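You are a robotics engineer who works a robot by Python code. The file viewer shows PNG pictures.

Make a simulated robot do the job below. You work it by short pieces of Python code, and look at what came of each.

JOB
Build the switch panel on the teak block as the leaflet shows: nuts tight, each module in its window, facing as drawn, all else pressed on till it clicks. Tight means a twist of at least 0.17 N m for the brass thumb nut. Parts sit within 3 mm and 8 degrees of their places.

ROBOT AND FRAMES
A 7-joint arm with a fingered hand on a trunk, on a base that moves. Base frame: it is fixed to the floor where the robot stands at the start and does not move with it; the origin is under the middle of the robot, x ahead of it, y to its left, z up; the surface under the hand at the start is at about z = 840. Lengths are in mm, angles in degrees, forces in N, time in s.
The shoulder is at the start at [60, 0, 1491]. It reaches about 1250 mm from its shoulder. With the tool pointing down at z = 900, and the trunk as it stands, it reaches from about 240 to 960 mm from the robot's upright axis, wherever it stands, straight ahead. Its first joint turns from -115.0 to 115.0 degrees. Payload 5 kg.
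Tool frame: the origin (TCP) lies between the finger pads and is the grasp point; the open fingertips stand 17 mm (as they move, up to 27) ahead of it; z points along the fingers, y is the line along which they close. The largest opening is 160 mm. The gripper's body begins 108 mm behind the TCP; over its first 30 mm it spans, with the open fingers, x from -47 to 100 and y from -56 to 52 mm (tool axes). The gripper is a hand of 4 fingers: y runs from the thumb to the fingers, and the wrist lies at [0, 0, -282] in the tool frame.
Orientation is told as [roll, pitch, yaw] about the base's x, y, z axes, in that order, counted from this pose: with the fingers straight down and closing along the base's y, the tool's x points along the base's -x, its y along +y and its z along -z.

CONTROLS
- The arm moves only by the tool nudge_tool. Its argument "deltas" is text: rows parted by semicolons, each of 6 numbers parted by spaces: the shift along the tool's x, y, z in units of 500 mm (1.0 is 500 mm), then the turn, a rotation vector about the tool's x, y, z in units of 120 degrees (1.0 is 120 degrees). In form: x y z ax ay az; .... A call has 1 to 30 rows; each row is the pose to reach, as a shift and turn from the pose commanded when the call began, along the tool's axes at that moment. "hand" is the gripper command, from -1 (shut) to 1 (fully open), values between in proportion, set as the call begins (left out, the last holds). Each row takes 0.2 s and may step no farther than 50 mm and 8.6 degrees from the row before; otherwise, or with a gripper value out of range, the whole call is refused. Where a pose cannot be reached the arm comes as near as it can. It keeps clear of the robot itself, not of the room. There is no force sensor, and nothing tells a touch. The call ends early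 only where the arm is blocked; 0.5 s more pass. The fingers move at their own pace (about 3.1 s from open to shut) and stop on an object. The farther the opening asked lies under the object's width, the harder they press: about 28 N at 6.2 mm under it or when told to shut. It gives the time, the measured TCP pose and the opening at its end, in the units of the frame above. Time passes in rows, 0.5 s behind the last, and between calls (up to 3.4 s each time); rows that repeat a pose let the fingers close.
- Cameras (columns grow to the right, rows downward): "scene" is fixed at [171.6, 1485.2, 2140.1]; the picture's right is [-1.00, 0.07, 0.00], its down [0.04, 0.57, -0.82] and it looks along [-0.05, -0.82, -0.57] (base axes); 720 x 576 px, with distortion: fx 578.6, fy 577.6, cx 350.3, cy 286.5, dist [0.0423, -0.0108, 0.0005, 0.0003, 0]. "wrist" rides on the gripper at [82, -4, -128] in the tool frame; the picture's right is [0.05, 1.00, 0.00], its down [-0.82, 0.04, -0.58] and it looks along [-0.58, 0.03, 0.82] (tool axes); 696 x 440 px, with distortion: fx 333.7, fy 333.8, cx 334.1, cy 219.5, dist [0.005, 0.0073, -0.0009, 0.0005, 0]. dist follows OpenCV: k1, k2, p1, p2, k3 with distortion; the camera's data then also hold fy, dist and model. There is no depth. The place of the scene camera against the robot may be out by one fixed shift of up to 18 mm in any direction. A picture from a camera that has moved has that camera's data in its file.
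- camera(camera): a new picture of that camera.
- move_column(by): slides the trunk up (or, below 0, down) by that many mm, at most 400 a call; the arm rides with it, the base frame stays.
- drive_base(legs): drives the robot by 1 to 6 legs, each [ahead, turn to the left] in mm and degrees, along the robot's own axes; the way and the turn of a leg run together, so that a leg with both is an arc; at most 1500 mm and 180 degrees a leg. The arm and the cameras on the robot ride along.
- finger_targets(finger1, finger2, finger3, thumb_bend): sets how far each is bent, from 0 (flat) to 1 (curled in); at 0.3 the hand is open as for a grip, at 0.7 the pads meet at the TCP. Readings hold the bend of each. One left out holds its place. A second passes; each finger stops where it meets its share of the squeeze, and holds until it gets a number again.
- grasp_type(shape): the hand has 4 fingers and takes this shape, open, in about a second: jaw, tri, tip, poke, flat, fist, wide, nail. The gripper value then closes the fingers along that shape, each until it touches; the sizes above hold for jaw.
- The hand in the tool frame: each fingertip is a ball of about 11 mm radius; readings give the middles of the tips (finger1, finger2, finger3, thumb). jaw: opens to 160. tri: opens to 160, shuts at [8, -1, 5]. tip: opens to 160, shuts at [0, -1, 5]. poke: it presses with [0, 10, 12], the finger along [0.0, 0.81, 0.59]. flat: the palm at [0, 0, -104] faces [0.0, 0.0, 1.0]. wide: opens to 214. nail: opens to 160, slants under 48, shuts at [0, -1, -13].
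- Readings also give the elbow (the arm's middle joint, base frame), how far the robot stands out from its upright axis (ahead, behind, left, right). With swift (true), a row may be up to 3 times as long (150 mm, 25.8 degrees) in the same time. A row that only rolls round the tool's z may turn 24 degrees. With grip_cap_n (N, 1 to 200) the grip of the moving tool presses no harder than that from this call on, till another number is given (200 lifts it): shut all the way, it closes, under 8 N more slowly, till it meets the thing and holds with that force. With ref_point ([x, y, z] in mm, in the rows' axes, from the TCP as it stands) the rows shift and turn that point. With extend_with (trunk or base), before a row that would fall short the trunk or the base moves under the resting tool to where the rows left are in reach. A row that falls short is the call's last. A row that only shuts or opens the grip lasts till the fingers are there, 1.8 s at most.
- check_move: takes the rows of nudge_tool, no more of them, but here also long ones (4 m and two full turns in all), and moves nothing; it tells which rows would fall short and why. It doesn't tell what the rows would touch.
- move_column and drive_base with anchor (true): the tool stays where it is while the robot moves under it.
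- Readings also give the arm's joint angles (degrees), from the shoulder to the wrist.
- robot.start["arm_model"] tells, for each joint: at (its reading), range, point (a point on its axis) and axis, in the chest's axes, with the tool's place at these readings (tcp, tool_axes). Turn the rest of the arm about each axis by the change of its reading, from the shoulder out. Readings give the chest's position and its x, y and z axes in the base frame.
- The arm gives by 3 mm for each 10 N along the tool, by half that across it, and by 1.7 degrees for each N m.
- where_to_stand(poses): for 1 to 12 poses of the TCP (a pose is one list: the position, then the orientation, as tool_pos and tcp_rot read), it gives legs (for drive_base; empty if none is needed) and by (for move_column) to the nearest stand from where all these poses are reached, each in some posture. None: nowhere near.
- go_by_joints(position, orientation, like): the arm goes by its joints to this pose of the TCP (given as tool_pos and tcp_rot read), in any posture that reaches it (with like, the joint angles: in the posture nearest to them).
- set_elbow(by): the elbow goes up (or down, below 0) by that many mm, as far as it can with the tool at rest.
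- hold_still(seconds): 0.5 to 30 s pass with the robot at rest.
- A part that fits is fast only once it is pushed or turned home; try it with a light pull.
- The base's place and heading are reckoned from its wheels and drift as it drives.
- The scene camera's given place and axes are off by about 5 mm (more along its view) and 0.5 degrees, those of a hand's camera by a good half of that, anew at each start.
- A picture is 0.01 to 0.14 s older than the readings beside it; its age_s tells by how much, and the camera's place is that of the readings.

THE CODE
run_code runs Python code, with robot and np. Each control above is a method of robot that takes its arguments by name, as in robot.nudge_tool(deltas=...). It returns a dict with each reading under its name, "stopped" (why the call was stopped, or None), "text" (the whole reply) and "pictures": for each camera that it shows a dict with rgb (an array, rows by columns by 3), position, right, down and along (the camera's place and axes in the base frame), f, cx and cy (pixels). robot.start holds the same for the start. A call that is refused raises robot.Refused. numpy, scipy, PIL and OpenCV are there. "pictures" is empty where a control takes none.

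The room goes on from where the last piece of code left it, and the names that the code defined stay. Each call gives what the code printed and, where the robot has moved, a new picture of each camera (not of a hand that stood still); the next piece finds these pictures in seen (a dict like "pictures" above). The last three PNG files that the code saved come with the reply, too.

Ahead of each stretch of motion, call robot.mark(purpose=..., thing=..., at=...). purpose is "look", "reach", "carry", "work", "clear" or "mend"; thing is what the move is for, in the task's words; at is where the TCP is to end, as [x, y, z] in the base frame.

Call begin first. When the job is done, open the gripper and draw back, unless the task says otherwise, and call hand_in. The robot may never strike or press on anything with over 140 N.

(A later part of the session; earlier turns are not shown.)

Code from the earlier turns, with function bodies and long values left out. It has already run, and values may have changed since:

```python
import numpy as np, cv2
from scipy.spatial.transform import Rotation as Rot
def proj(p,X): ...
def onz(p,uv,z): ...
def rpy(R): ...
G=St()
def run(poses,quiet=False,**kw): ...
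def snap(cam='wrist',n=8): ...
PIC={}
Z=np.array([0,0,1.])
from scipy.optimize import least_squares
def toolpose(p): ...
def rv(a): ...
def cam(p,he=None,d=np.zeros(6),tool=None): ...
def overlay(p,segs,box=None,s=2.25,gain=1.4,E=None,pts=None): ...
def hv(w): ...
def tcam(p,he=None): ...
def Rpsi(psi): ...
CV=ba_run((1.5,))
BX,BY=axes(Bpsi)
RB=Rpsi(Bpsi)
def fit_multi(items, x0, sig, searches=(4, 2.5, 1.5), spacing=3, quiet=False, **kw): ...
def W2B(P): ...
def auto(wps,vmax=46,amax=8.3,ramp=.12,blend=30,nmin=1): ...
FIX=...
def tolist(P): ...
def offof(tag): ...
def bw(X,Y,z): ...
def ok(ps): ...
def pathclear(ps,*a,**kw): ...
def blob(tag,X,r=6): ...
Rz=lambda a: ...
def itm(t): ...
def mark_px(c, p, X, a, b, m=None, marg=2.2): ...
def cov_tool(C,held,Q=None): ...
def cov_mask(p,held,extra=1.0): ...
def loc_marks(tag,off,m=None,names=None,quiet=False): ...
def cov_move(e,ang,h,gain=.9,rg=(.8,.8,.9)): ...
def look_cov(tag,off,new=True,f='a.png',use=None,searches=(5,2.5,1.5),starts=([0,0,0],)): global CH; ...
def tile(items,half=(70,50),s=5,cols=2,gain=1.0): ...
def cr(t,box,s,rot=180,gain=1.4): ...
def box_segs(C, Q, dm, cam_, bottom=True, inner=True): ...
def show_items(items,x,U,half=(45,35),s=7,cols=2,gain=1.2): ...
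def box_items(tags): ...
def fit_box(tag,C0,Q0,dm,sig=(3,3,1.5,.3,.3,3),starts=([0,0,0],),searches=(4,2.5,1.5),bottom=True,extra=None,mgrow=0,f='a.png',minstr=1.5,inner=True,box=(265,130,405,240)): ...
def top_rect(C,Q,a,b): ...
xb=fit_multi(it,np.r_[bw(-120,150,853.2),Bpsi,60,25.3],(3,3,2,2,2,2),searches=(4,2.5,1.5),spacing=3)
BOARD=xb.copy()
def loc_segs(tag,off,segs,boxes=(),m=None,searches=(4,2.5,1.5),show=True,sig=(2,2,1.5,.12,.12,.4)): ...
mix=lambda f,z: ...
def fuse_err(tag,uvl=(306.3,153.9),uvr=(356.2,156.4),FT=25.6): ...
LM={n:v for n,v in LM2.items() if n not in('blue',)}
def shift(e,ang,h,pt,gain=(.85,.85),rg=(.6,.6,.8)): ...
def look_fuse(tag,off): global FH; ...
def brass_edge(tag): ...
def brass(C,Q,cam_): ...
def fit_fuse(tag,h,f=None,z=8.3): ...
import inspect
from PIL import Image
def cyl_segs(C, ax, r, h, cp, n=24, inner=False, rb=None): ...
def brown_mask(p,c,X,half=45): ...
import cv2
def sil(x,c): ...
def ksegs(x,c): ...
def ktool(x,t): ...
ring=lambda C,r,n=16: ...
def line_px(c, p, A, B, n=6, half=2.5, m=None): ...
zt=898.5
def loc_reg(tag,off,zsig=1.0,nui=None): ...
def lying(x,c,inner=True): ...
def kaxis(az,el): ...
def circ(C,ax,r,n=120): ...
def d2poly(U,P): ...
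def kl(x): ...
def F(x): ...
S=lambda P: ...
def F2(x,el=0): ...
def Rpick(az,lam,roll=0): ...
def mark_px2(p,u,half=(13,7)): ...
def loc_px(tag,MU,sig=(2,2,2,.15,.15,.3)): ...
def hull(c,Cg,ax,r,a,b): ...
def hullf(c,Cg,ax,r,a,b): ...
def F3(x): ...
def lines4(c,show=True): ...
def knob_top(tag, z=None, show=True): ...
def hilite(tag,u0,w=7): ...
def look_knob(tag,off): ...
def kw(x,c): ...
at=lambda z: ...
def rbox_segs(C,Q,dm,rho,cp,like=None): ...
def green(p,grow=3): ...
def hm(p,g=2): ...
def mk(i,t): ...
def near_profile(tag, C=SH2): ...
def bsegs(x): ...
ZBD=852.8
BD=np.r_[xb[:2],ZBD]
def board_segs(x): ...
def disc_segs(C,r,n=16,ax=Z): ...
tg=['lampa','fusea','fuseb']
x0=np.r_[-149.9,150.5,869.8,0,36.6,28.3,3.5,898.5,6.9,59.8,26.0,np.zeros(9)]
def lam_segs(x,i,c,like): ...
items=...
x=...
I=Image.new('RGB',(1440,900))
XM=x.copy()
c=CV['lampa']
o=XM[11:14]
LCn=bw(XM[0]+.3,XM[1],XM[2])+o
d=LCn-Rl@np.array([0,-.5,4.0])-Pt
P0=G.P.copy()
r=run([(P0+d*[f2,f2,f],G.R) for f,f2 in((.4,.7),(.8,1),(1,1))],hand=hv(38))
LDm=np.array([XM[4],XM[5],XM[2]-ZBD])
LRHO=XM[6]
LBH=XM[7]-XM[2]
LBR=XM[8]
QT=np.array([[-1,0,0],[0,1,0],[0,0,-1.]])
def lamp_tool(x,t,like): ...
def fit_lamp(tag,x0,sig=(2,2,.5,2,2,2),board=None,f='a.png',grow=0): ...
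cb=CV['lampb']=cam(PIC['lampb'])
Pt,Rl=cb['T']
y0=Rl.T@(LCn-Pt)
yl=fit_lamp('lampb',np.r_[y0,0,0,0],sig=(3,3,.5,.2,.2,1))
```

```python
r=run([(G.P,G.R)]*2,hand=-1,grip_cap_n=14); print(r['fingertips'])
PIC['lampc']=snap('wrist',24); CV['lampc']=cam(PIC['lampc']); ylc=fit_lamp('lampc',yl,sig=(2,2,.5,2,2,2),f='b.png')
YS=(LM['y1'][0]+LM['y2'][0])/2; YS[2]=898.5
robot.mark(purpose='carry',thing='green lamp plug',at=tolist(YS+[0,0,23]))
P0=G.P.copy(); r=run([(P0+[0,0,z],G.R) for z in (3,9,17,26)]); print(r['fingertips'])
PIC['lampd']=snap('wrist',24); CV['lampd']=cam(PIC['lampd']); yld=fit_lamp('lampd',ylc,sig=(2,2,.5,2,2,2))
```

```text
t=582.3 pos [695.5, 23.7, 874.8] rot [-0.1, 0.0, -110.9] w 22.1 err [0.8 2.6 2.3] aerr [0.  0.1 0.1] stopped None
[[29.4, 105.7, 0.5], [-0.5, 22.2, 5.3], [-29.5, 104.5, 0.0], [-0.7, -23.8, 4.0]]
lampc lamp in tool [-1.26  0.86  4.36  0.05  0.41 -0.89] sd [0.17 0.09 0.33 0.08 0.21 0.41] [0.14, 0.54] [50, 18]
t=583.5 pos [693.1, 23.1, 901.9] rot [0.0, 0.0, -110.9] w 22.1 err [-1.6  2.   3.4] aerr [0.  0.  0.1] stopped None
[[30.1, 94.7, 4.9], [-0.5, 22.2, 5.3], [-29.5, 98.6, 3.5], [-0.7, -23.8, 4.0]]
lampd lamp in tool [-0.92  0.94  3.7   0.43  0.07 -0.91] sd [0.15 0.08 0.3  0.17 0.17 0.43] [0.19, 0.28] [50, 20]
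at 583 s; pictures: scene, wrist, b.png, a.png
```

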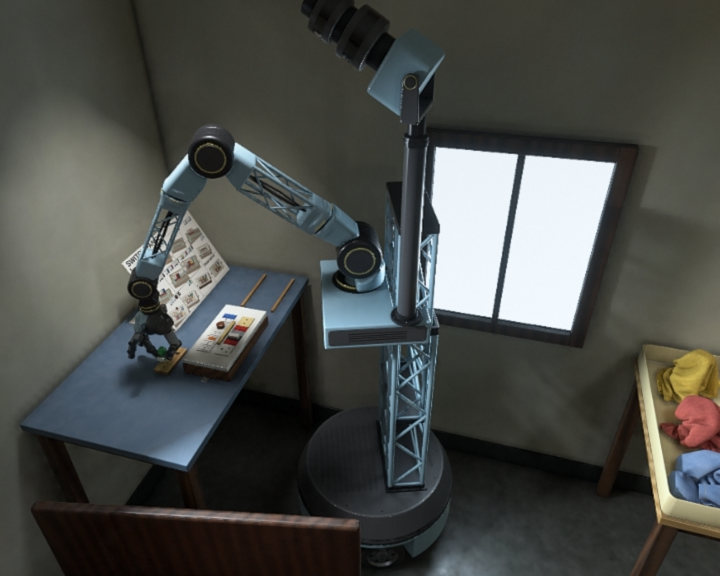

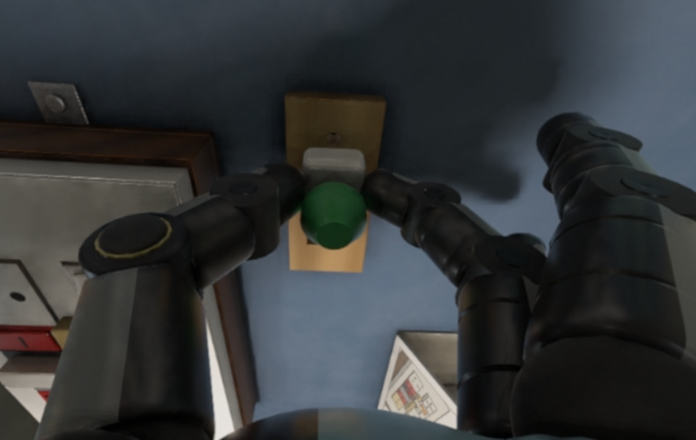

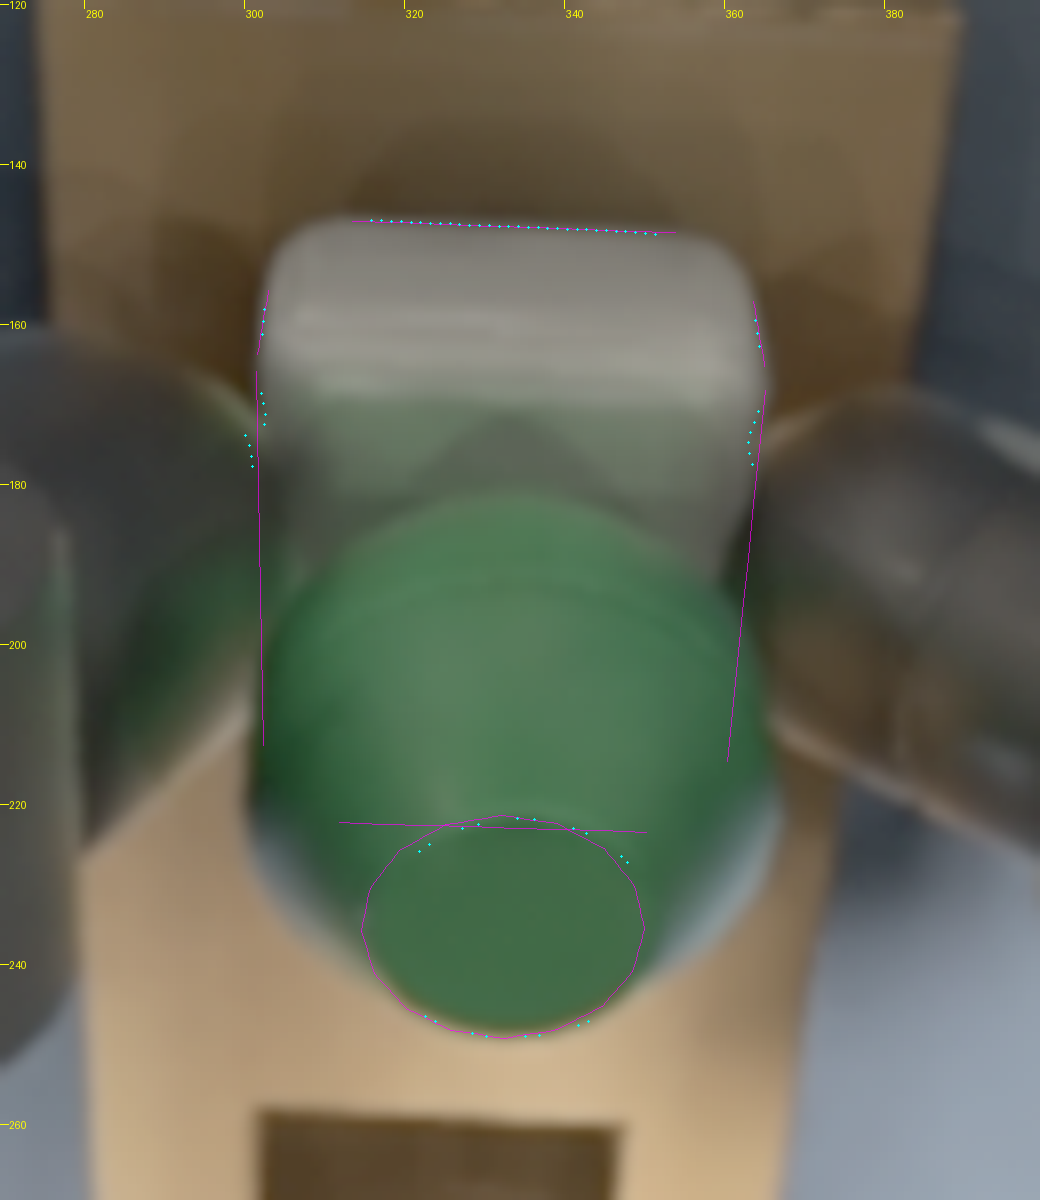

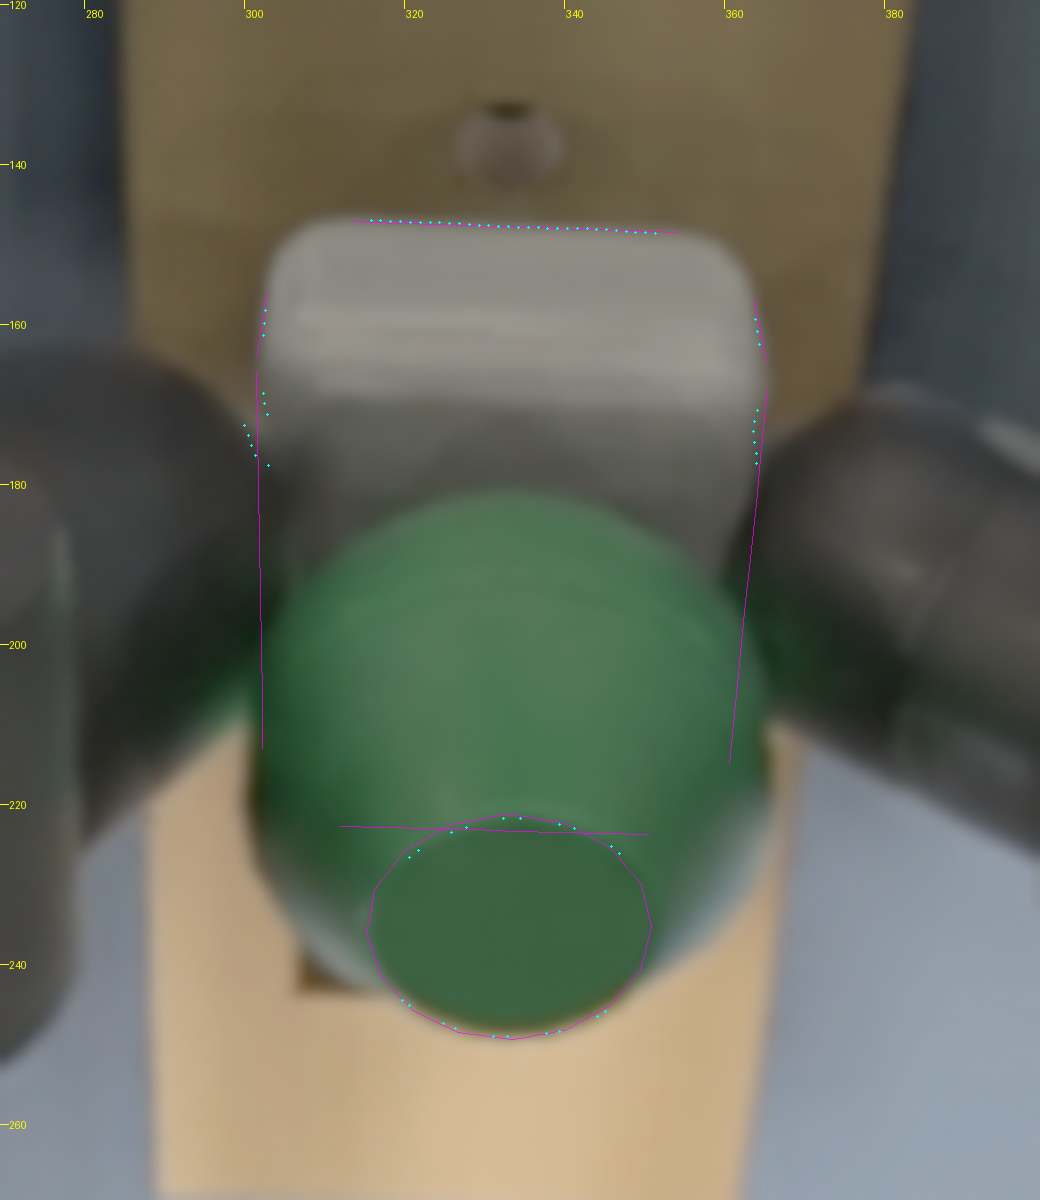

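```python
def fit_board(tag):
    c=CV[tag]; m=hm(PIC[tag],3)|green(PIC[tag],6); m[140:255,295:372]=True
    f=lambda x:([s for k,s in enumerate(top_rect(BD+x[:3],Rz(x[3])@RB,XM[9],XM[10])) if k!=2],[])
    x=fit_multi([(c,m,f)],[1,.5,1,0],(2,2,1.5,.4),searches=(4,2.5,1.5),spacing=2,quiet=True,minstr=1.); print(tag,'board',x,G.sd,G.med); return x
ob={t:fit_board(t) for t in('lampa','lampb','lampc','lampd')}
c=CV['lampd']; H=np.ravel(onz(c,np.array([333.0,137.7]),ZBD+ob['lampd'][2])); print('hole rel board',RB.T@(H-BD-ob['lampd'][:3]))
for uv in((326.5,137.5),(339.6,138),(333,132),(333,143.5)): print(RB.T@(np.ravel(onz(c,np.array(uv),ZBD+ob['lampd'][2]))-BD-ob['lampd'][:3]))
for t,y in(('lampb',yl),('lampc',ylc)):
    Pt,Rl=CV[t]['T']; print(t,'lamp top rel board',RB.T@(Pt+Rl@y[:3]-BD-ob[t][:3]))
overlay(c,[],(318,125,348,152),36,2.6).save('a.png')
s=snap('scene',32); overlay(s,[],(140,335,190,380),24,2.).save('b.png')
```

```text
lampa board [ 1.32  0.69  1.07 -0.07] [0.06 0.14 0.13 0.03] [0.08]
lampb board [ 0.67  0.44 -0.03 -0.18] [0.06 0.14 0.12 0.03] [0.06]
lampc board [-0.2   0.84 -0.32 -0.15] [0.06 0.14 0.12 0.03] [0.06]
lampd board [ 0.95 -0.23 -1.41 -0.07] [0.07 0.17 0.18 0.04] [0.07]
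hole rel board [-39.99  -0.04   0.  ]
[-39.91  -3.59   0.  ]
[-40.02   3.58   0.  ]
[-43.2   -0.21   0.  ]
[-36.66   0.14   0.  ]
lampb lamp top rel board [-30.9    0.16  17.83]
lampc lamp top rel board [-30.49   1.85  17.9 ]
at 583 s; pictures: a.png, b.png
```

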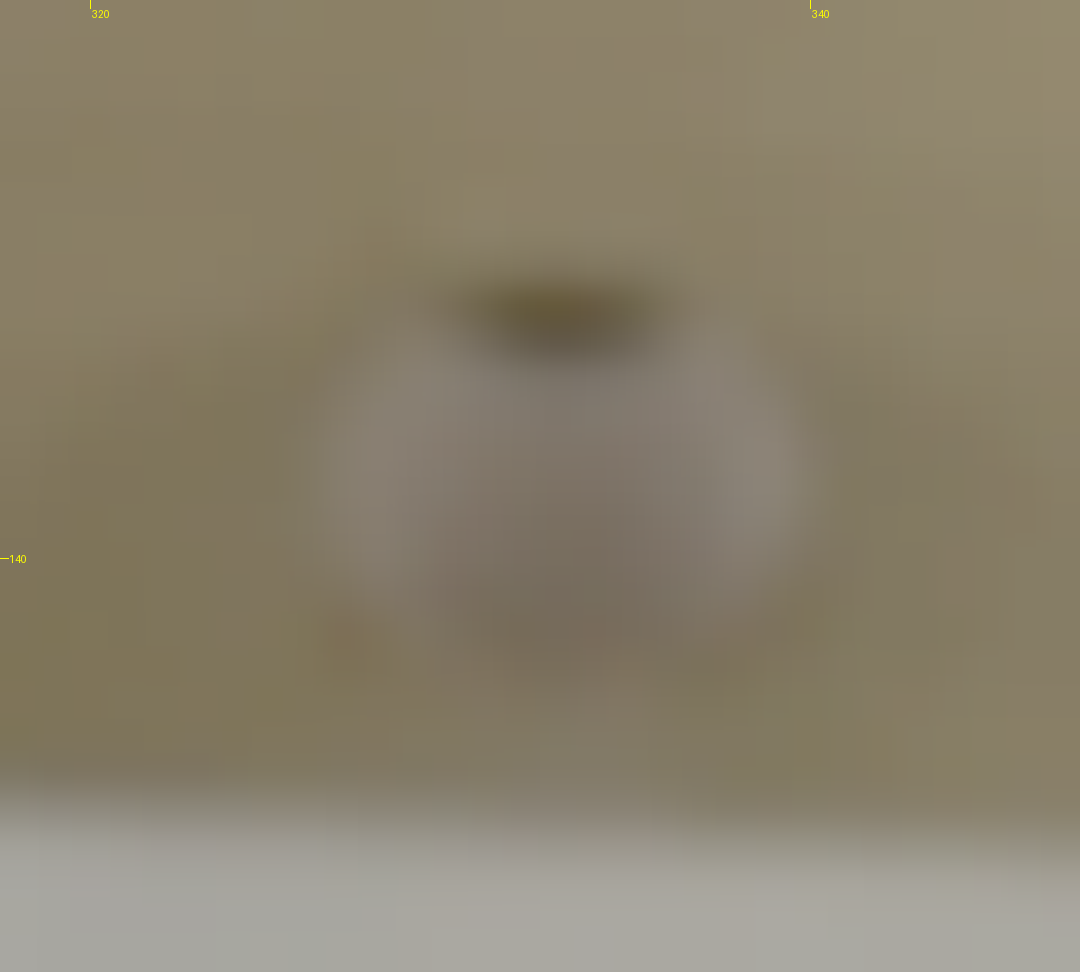

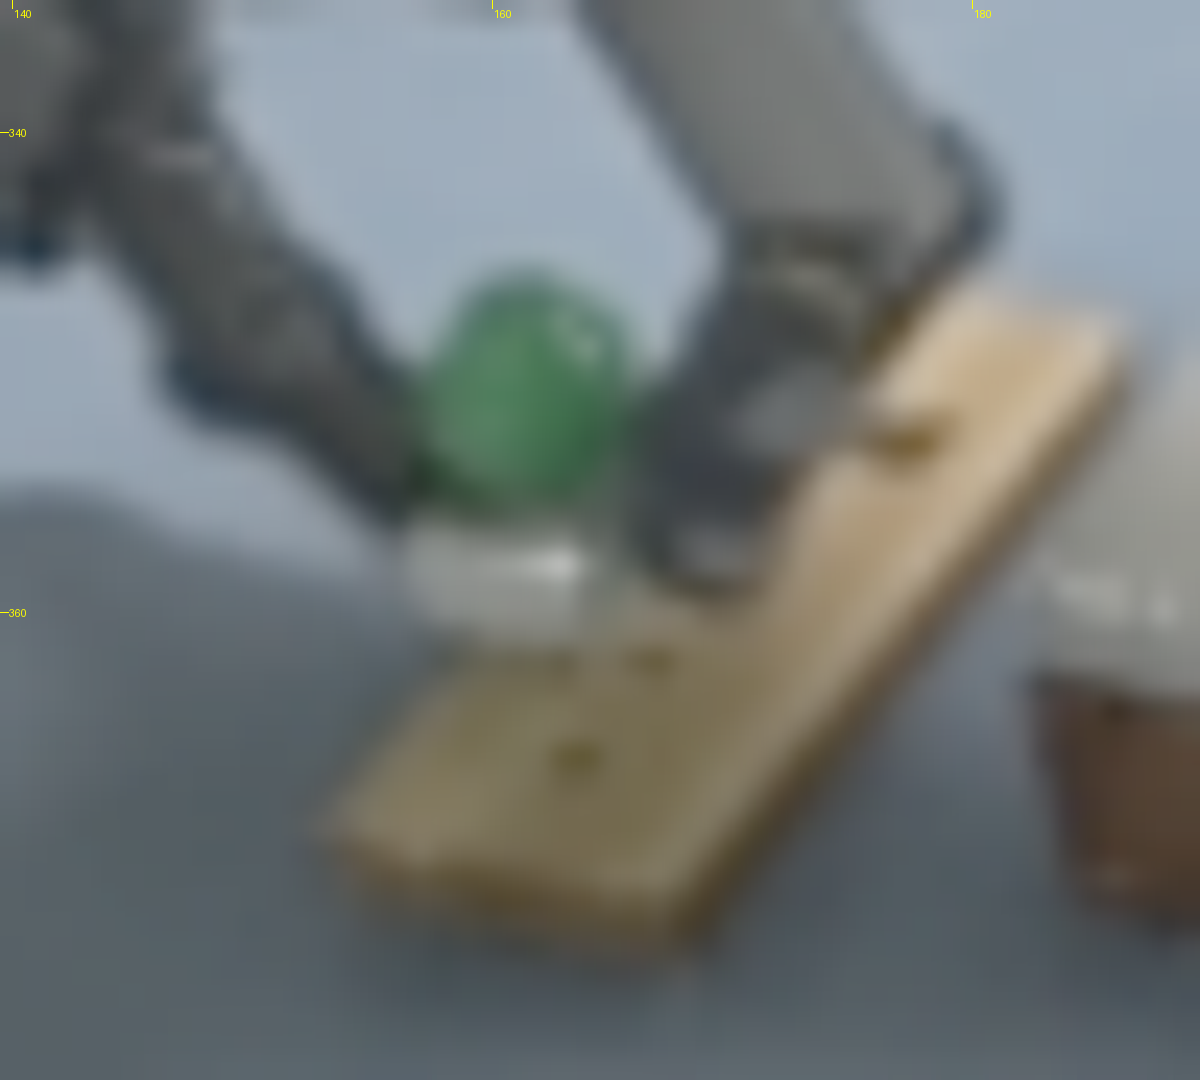

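```python
YL=(ylc+yld)/2; YL[3:]=[.2,.2,-.9]; PL=13.
def pins(y,L=PL):
    Q=rv(y[3:6])@QT; return y[:3]+Q@[.45,0,-LDm[2]-L],Q
PT,QL=pins(YL); print(PT)
R=RB@QL.T; print(rpy(R)); FIX.pop('lamp',None); G.idle=(95,4.5); G.off=np.array([-1.4,.3,2.8])
Ph=YS+[0,0,13]-R@PT-G.off
wps=[(G.P+[0,0,62]+12*BX,G.R),(np.r_[Ph[:2],966]-14*BX,R),(Ph,R)]
ps=auto(wps,vmax=42,ramp=.25,blend=25); ps=ps[:-1]+[((ps[-2][0]*.2+Ph*.8),R),(Ph,R)]; print(len(ps),[np.round(W2B(p[0]),0).tolist() for p in ps]); assert ok(ps)
ex=(np.array([PT+[9.6,0,-3],PT+[-9.6,0,-3],[12,0,14],[-12,0,14]]),np.array([3,3,14.,14.])); print(pathclear(ps,24,0,(),5,ex))
r=run(ps); print(r['fingertips'])
PIC['lampe']=snap('wrist',24); c=loc_marks('lampe',G.off,names=['red2','y2','w3','w4','blue','red1']); yle=fit_lamp('lampe',YL,sig=(2,2,.3,2,2,2))
```

```text
[-1.43  0.8  35.16]
[   0.2    -0.2  -111.93]
12 [[-148.0, 152.0, 910.0], [-142.0, 152.0, 939.0], [-125.0, 140.0, 960.0], [-96.0, 113.0, 962.0], [-66.0, 86.0, 962.0], [-37.0, 59.0, 963.0], [-7.0, 31.0, 964.0], [22.0, 4.0, 965.0], [51.0, -22.0, 965.0], [70.0, -33.0, 953.0], [75.0, -33.0, 946.0], [76.0, -33.0, 944.0]]
('elbow X -38..90, end', array([  90., -169., 1668.]), 'j7 10')
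[(14.1, 'yellow', 'held', 11), (15.7, 'cover', 'held', 11), (19.2, 'knob', 'held', 6), (20.9, 'red2', 'held', 11), (21.0, 'rockers', 'held', 10)]
t=586.2 pos [439.5, -121.3, 946.2] rot [-0.1, -0.3, -111.9] w 22.1 err [-1.1  2.2  2.3] aerr [0.  0.3 0. ] stopped None
[[30.1, 94.7, 4.9], [-0.5, 22.2, 5.3], [-29.5, 98.2, 3.6], [-0.7, -23.8, 4.0]]
lampe true-cmd [-2.17  1.41  2.94] rot [-0.01 -0.03 -0.65] {'red2': [-0.1, -4.4], 'y2': [0.1, -0.2], 'w4': [0.0, 0.4]}
lampe lamp in tool [-1.03  1.3   3.73  0.3   0.21 -1.02] sd [0.11 0.08 0.22 0.14 0.14 0.41] [0.12, 0.22] [48, 20]
at 586 s; pictures: scene, wrist, a.png
```

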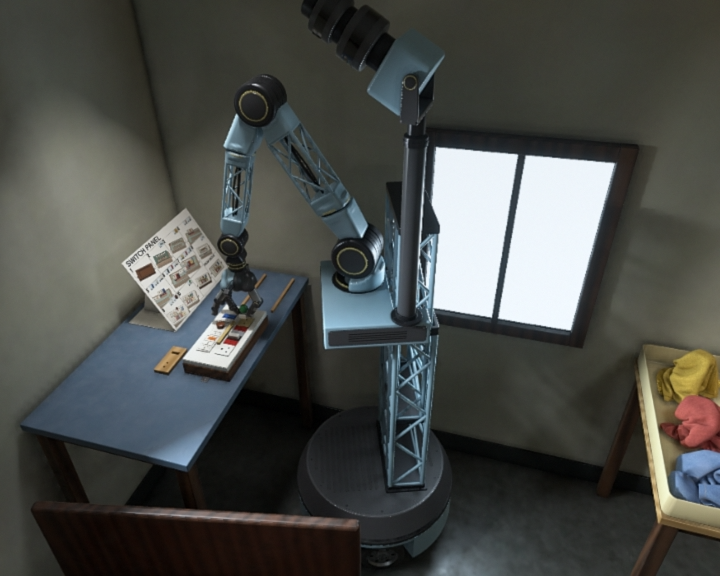

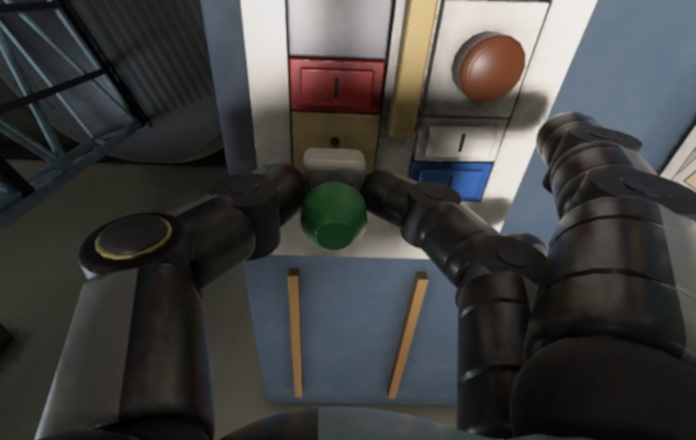

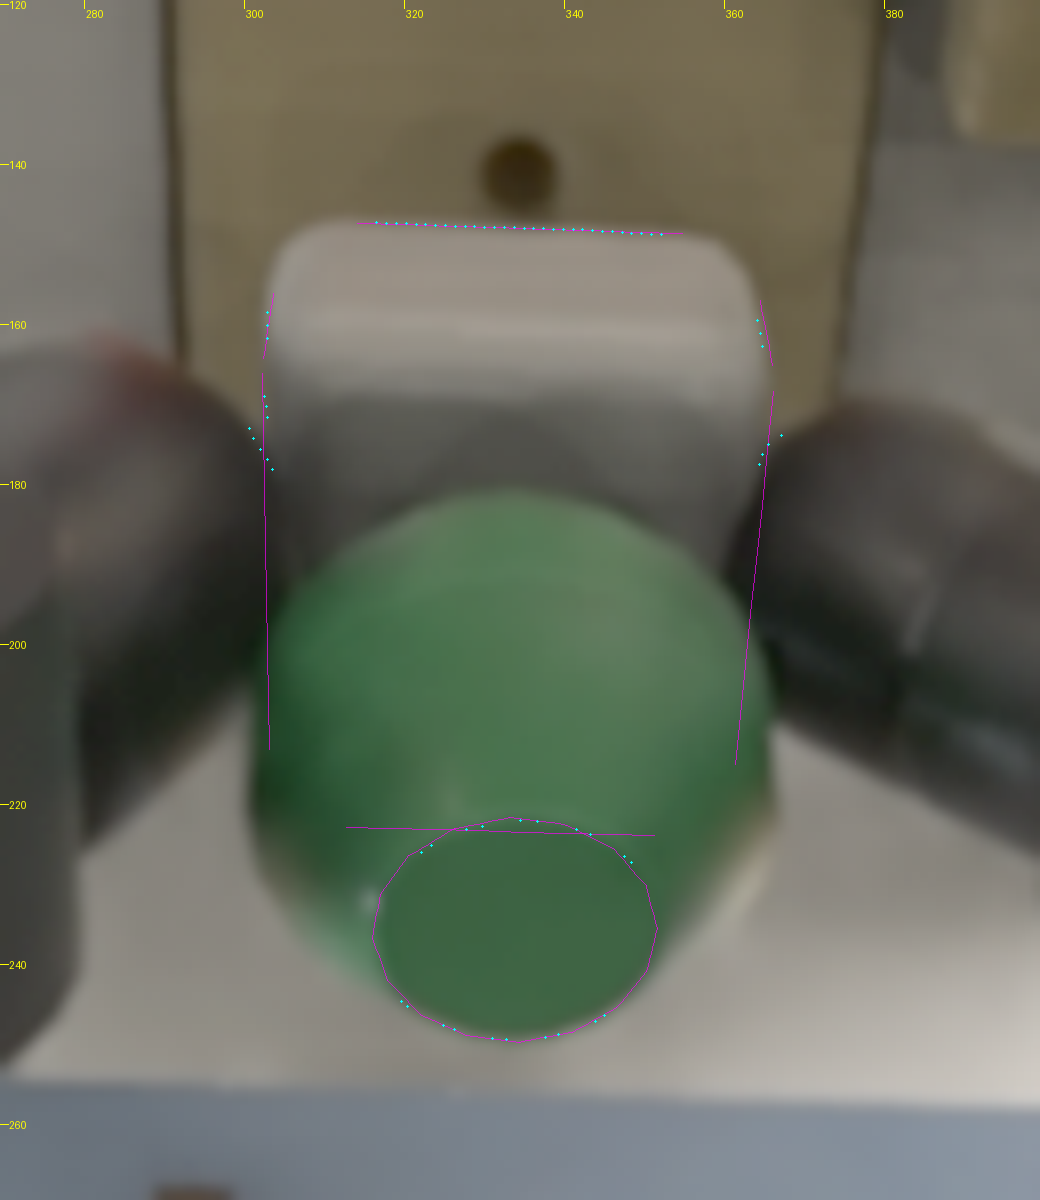

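```python
L5={'a':(bw(26.7,-53,zt),bw(26.7,-15,zt),0),'b':(bw(52.3,-53,zt),bw(52.3,-15,zt),0),'c':(bw(52.3,16,zt),bw(52.3,54,zt),0),'d':(bw(77.8,16,zt),bw(77.8,54,zt),0),'e':(bw(1.2,16,zt),bw(1.2,54,zt),0),
    'l':(bw(5,-57.2,zt),bw(76,-57.2,zt),1),'r':(bw(5,-10,zt),bw(72,-10,zt),1),'L':(bw(3,11.3,zt),bw(76,11.3,zt),1),'R':(bw(3,58.4,zt),bw(76,58.4,zt),1)}
def meas5(c,m):
    return {k:line_px(c,c,A,B,n=6,half=2.3,m=m) for k,(A,B,i) in L5.items()}
def mask5(p):
    m=hm(p,0); m[146:255,298:370]=True; return m
c=CV['lampe']=cam(PIC['lampe'],None,np.r_[PIC['lampe']['cmd'][0]-toolpose(PIC['lampe'])[0]+offof('lampe'),0,0,0]); m=mask5(c)
for k,U in meas5(c,m).items(): print(k,[round(float(W2B(np.ravel(onz(c,u,zt)))[L5[k][2]]),2) for u in U])
overlay(c,[(A,B) for A,B,i in L5.values()]+[(LM[n][0]-4.6*BX,LM[n][0]+4.6*BX) for n in('w4','red2','blue')]+ring(LM['y2'][0],3),(260,0,560,210),4.6,1.6).save('a.png')
```

```text
a [26.8, 26.89, 26.76, 26.82, 26.78, 26.82]
b [51.81, 51.32, 51.45, 51.66, 51.3, 51.9]
c [52.28, 52.38, 52.4, 52.3, 52.23, 52.27]
d [79.01, 79.18, 78.73, 78.42, 78.25, 78.13]
e []
l [-57.26, -57.24, -57.1, -57.11, -57.31, -57.3]
r [-10.48, -10.5, -10.62, -10.63, -9.49, -9.89]
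L [10.95, 10.93, 10.97, 11.28, 10.28, 10.61]
R [58.18, 58.15, 58.48, 57.95, 58.16]
at 586 s; pictures: a.png
```

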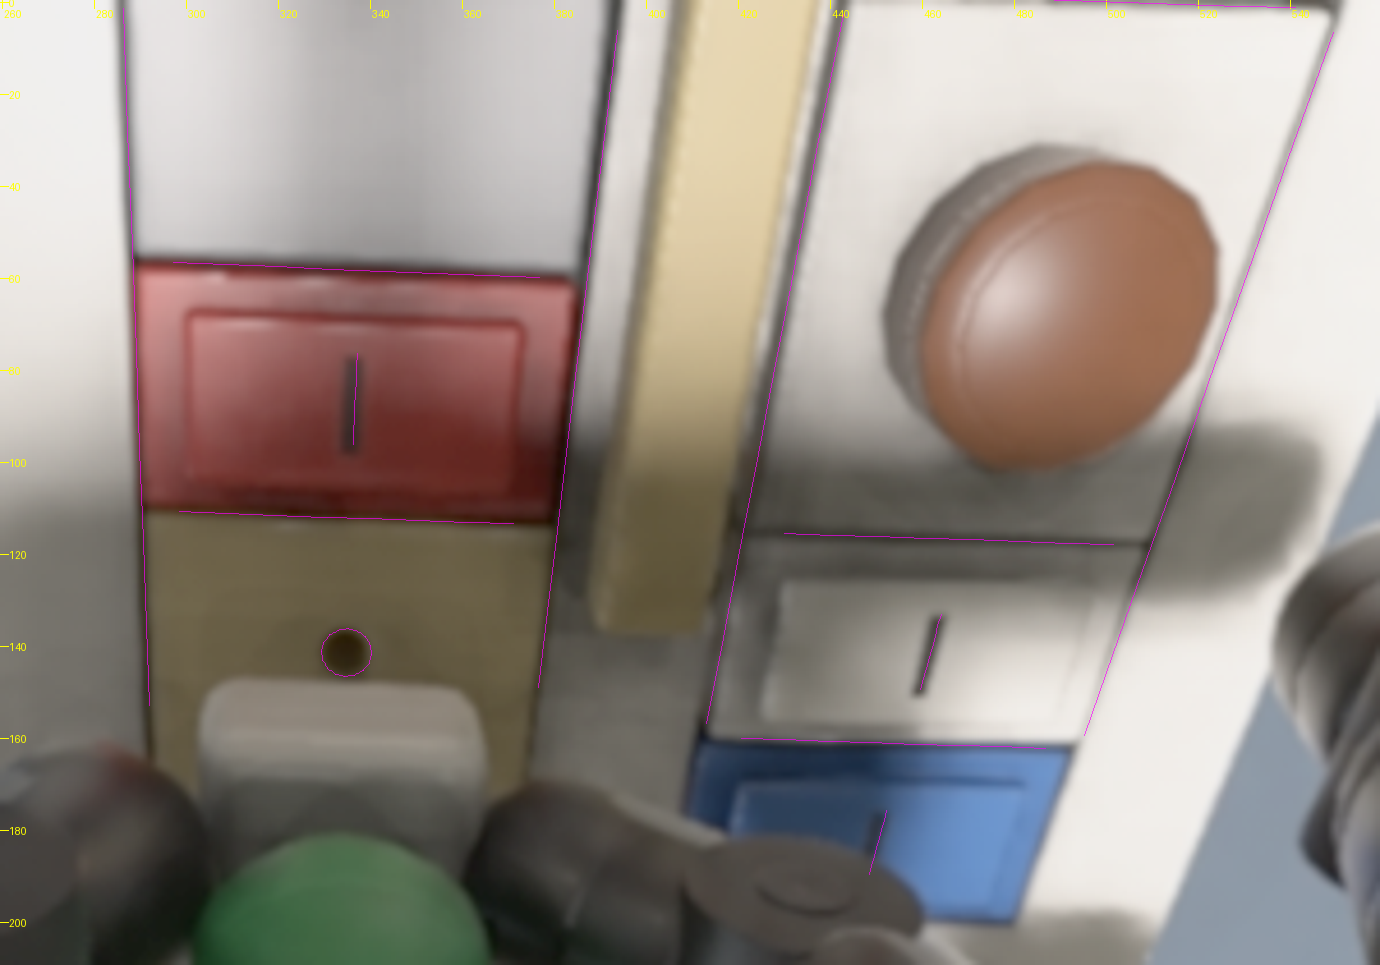

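```python
REF={k:np.median([W2B(np.ravel(onz(c,u,zt)))[L5[k][2]] for u in U]) for k,U in meas5(c,m).items() if k in 'aclLR' and len(U)}; print(REF)
uh=mark_px(c,c,*LM['y2'],None,marg=1.2); HO=np.ravel(onz(c,uh,zt)); print('hole',uh,W2B(HO)); YS=HO+9.6*BX+.05*BY
uw=mark_px(c,c,*LM['w4'],None,marg=1.8); W4=np.ravel(onz(c,uw,901.9))
def loc5(tag,off):
    p=PIC[tag]; d0=np.r_[p['cmd'][0]-toolpose(p)[0]+off,0,0,0]; d=d0.copy(); m=mask5(p)
    for it in range(3):
        c=cam(p,None,d); L={k:U for k,U in meas5(c,m).items() if k in REF and len(U)}; u=mark_px(c,c,W4,4.6,1.1,hm(p,-1),marg=2.)
        def f(d):
            c=cam(p,None,d); r=[(np.array([W2B(np.ravel(onz(c,q,zt)))[L5[k][2]] for q in U])-REF[k])/.3 for k,U in L.items()]
            if u is not None: r.append((np.ravel(proj(c,W4))-u)/.3)
            r=np.concatenate(r); return np.r_[np.sign(r)*np.sqrt(2*np.log1p(r*r/2)),(d-d0)/np.array([2,2,1.2,.15,.15,.3])]
        o=least_squares(f,d); d=o.x
    c=CV[tag]=cam(p,None,d); print(tag,'true-cmd',offof(tag),'rot',d[3:],{k:len(v) for k,v in L.items()},u is not None,'sd',np.sqrt(np.diag(np.linalg.inv(o.jac.T@o.jac)))[:3]); return c
def pin_err(c,y):
    PT,Q=pins(y); Pt,Rl=c['T']; e=RB.T@(Pt+Rl@PT-YS); a=Rot.from_matrix(RB.T@Rl@Q).as_rotvec(degrees=True); print('pin tips - holes',e,'turn',a); return e,a
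c=loc5('lampe',offof('lampe')); YL=np.array([-1.35,1.25,4.3,.25,.2,-.95]); e,a=pin_err(c,YL)
offp=offof('lampe')+[.3,-.3,.3]; Pn=G.P+RB@np.array([-e[0],-e[1],2.2-e[2]])-(offp-offof('lampe')); P0=G.P.copy(); d=Pn-P0; print(RB.T@d)
r=run([(P0+d*[f2,f2,f],G.R) for f,f2 in ((.35,.6),(.8,1),(1,1))])
def look_lamp(tag,off):
    PIC[tag]=snap('wrist',24); c=loc5(tag,off); y=fit_lamp(tag,yle,sig=(2,2,.6,2,2,2)); y2=y+(YL-yle); e,a=pin_err(c,y2); print('force',(offof(tag)[2]-G.free)/.3); return c,y2,e,a
G.free=offp[2]; c,y,e,a=look_lamp('lampf',offp)
```

```text
{'a': np.float64(26.809619599127466), 'c': np.float64(52.29213048132108), 'l': np.float64(-57.25295126180231), 'L': np.float64(10.942474886005327), 'R': np.float64(58.16395170391528)}
hole [334.52 141.58] [ 68.47 -33.58 898.5 ]
lampe true-cmd [-2.2   1.42  2.94] rot [-0. -0. -0.] {'a': 6, 'c': 6, 'l': 6, 'L': 6, 'R': 5} True sd [0.16 0.18 0.33]
pin tips - holes [-0.58 -0.67 12.88] turn [-0.06 -0.22 -0.03]
[  0.4    0.29 -10.98]
t=587.0 pos [440.3, -121.8, 935.3] rot [0.0, -0.4, -112.0] w 22.1 err [-0.5  2.2  2.4] aerr [-0.1  0.3 -0.1] stopped None
lampf true-cmd [-1.93  1.22  3.45] rot [-0.02 -0.02 -0.08] {'a': 6, 'c': 6, 'l': 6, 'L': 6, 'R': 5} True sd [0.14 0.17 0.32]
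lampf lamp in tool [-0.84  1.    3.35  1.08  0.04 -0.24] sd [0.11 0.08 0.21 0.2  0.09 0.45] [0.07, 0.13] [50, 20]
pin tips - holes [-0.18 -0.84  2.8 ] turn [-0.9  -0.41 -0.83]
force 0.7103305497952691
at 587 s; pictures: scene, wrist, a.png
```

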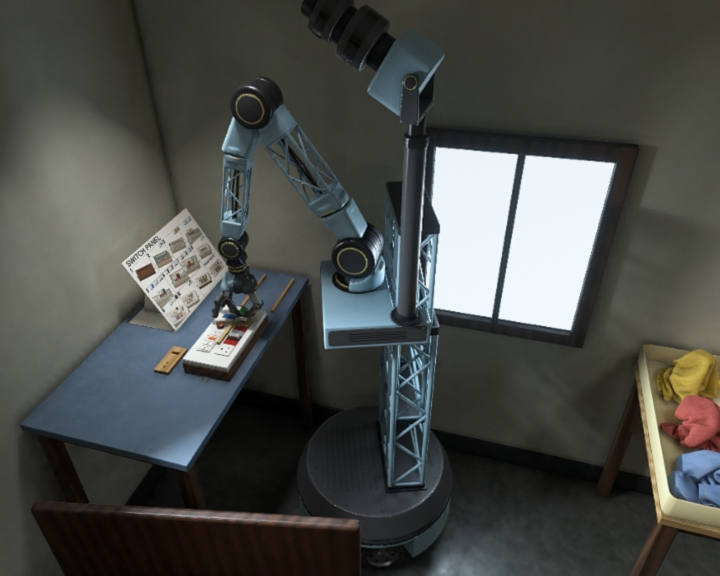

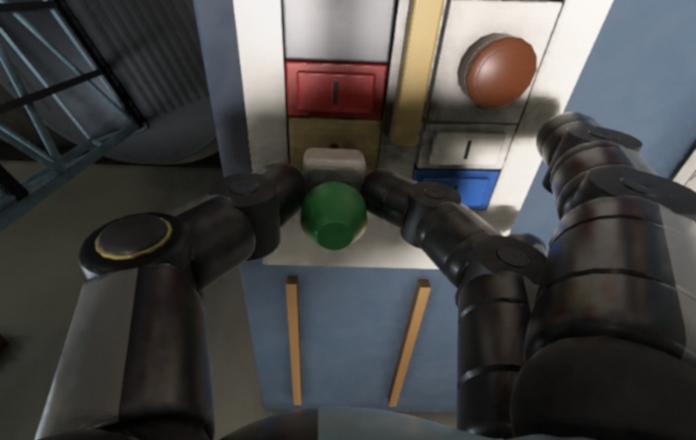

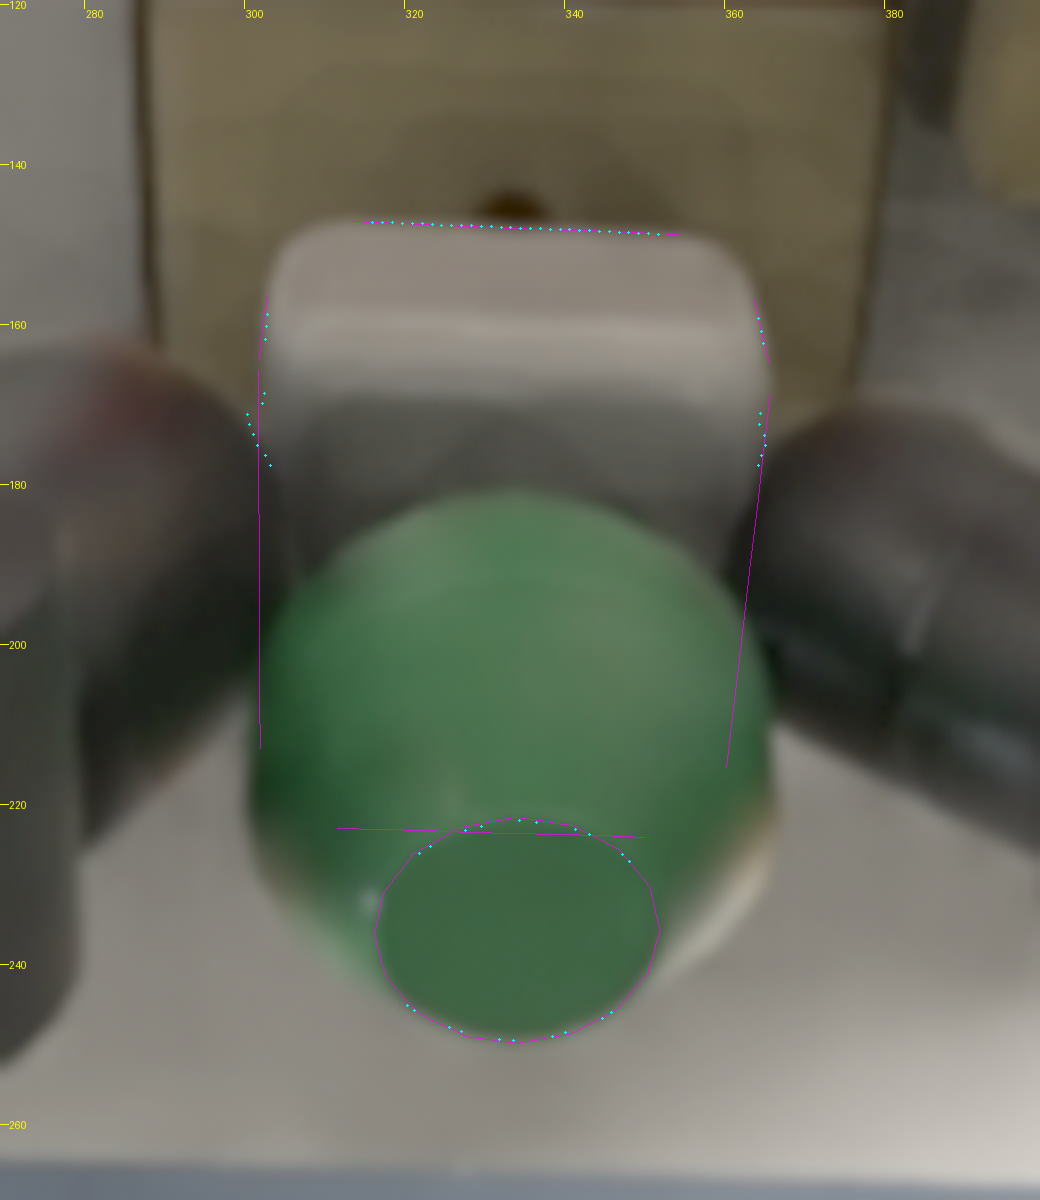

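```python
G.free=offof('lampf')[2]; yle=(yle+fit_lamp('lampf',yle,sig=(2,2,.6,2,2,2),f=None))/2; YL=np.array([-1.35,1.15,4.3,.55,.15,-.7])
robot.mark(purpose='work',thing='green lamp plug',at=tolist(YS+[0,0,22.3]))
P0=G.P.copy(); d=RB@np.array([.1,.45,-7.6])
r=run([(P0+d*[1,1,f],G.R) for f in (.25,.5,.75,1)]); print(r['fingertips'])
c,y,e,a=look_lamp('lampg',np.array(r['tool_pos'])-G.P+[-1.,-.8,.9])
```

```text
lampf lamp in tool [-0.84  1.    3.35  1.08  0.04 -0.24] sd [0.11 0.08 0.21 0.2  0.09 0.45] [0.07, 0.13] [50, 20]
t=588.1 pos [440.0, -124.1, 928.1] rot [0.1, -0.4, -111.8] w 22.0 err [-1.1  0.2  2.8] aerr [-0.1  0.2  0.1] stopped None
[[30.1, 94.7, 4.9], [-0.5, 22.2, 5.3], [-29.5, 98.2, 3.6], [-0.1, -22.6, 4.5]]
lampg true-cmd [-2.26  0.6   4.17] rot [-0.   -0.05 -0.09] {'a': 6, 'c': 6, 'l': 6, 'L': 6, 'R': 5} True sd [0.13 0.16 0.31]
lampg lamp in tool [-0.72  1.02  2.73  0.94  0.49 -0.64] sd [0.09 0.08 0.16 0.21 0.04 0.46] [0.08, 0.12] [46, 20]
pin tips - holes [ 0.34 -0.23 -3.66] turn [-0.62  0.07 -0.3 ]
force 2.400210409245271
at 588 s; pictures: scene, wrist, a.png
```

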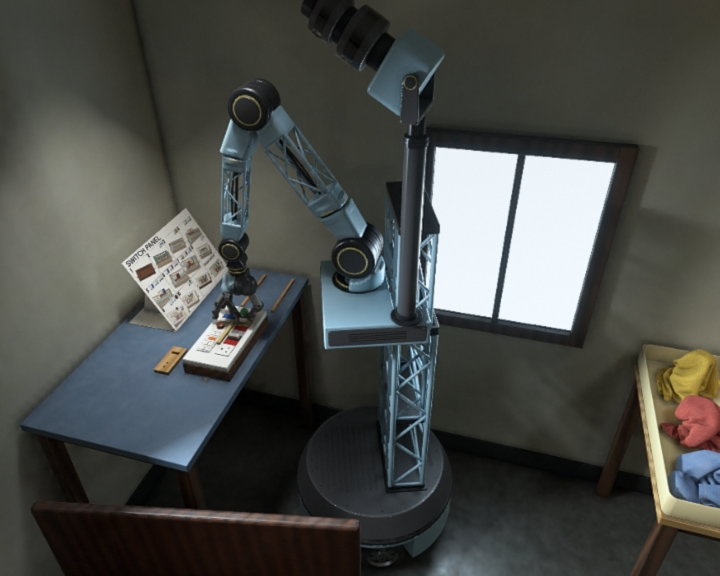

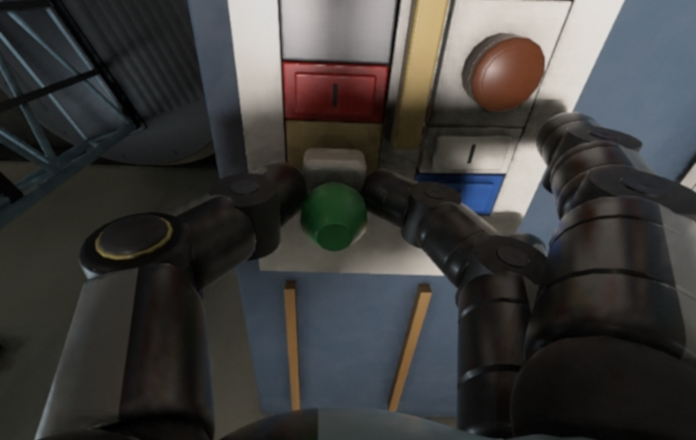

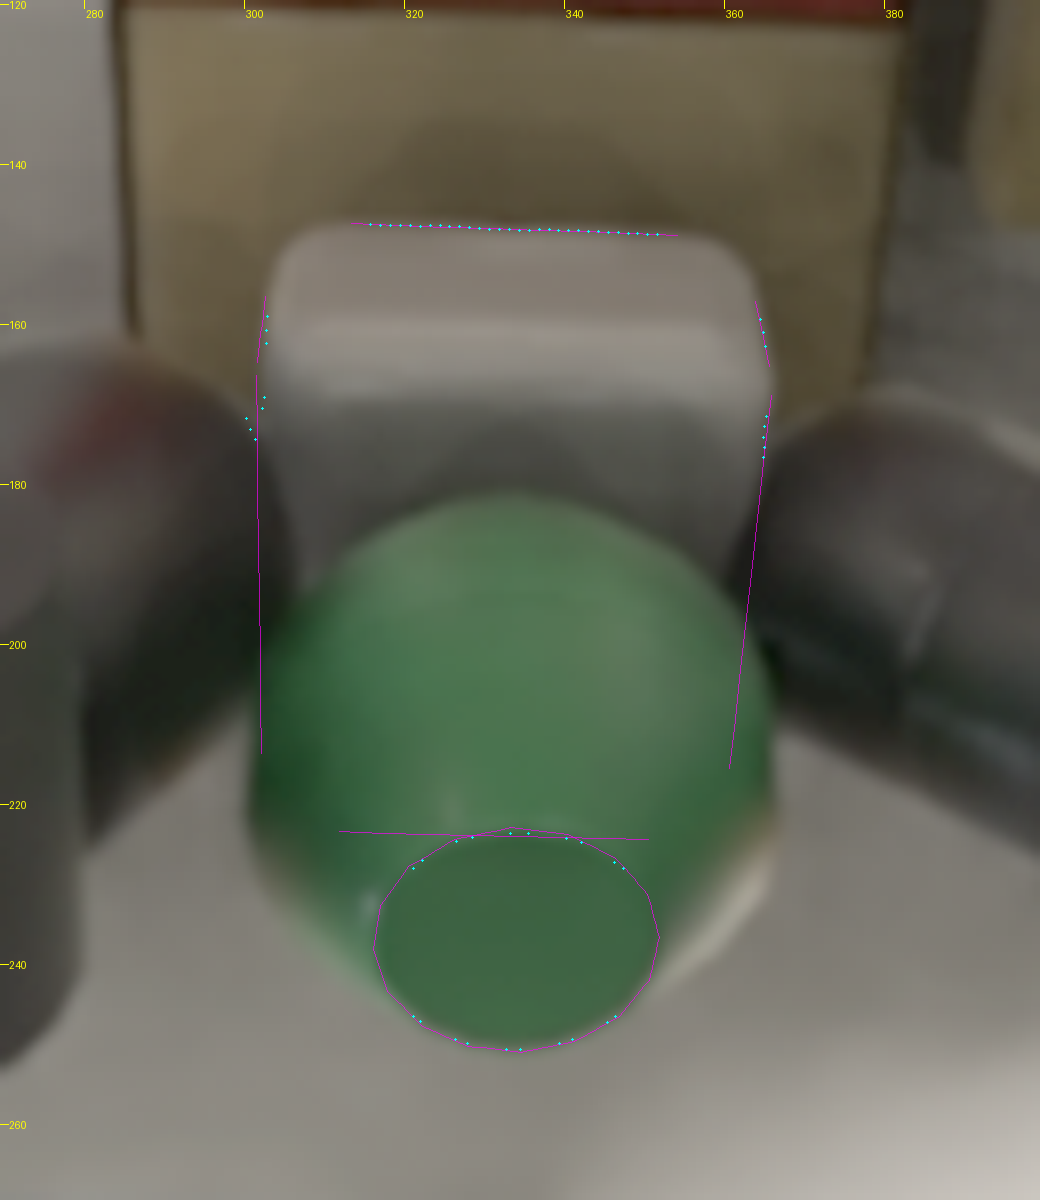

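```python
P0=G.P.copy(); d=RB@np.array([-.45,.1,-3.5])
r=run([(P0+d*[1,1,f],G.R) for f in (.35,.7,1)]); print(r['fingertips'])
c,y,e,a=look_lamp('lamph',np.array(r['tool_pos'])-G.P+[-1.,-.2,1.1])
```

```text
t=589.1 pos [441.0, -123.9, 926.1] rot [0.1, -0.4, -111.8] w 22.0 err [-0.4 -0.   4.3] aerr [-0.1  0.2  0.1] stopped None
[[30.1, 94.7, 4.9], [-0.5, 22.2, 5.3], [-29.5, 98.2, 3.6], [-0.1, -22.6, 4.5]]
lamph true-cmd [-2.08  0.55  5.36] rot [-0.02 -0.01 -0.03] {'a': 6, 'c': 6, 'l': 6, 'L': 6, 'R': 5} True sd [0.13 0.15 0.3 ]
lamph lamp in tool [-1.1   0.99  3.53  1.36  0.03 -0.77] sd [0.12 0.08 0.23 0.21 0.12 0.45] [0.06, 0.1] [47, 18]
pin tips - holes [ 0.5  -0.2  -6.76] turn [-1.03 -0.4  -0.15]
force 6.375065719251249
at 589 s; pictures: scene, wrist, a.png
```

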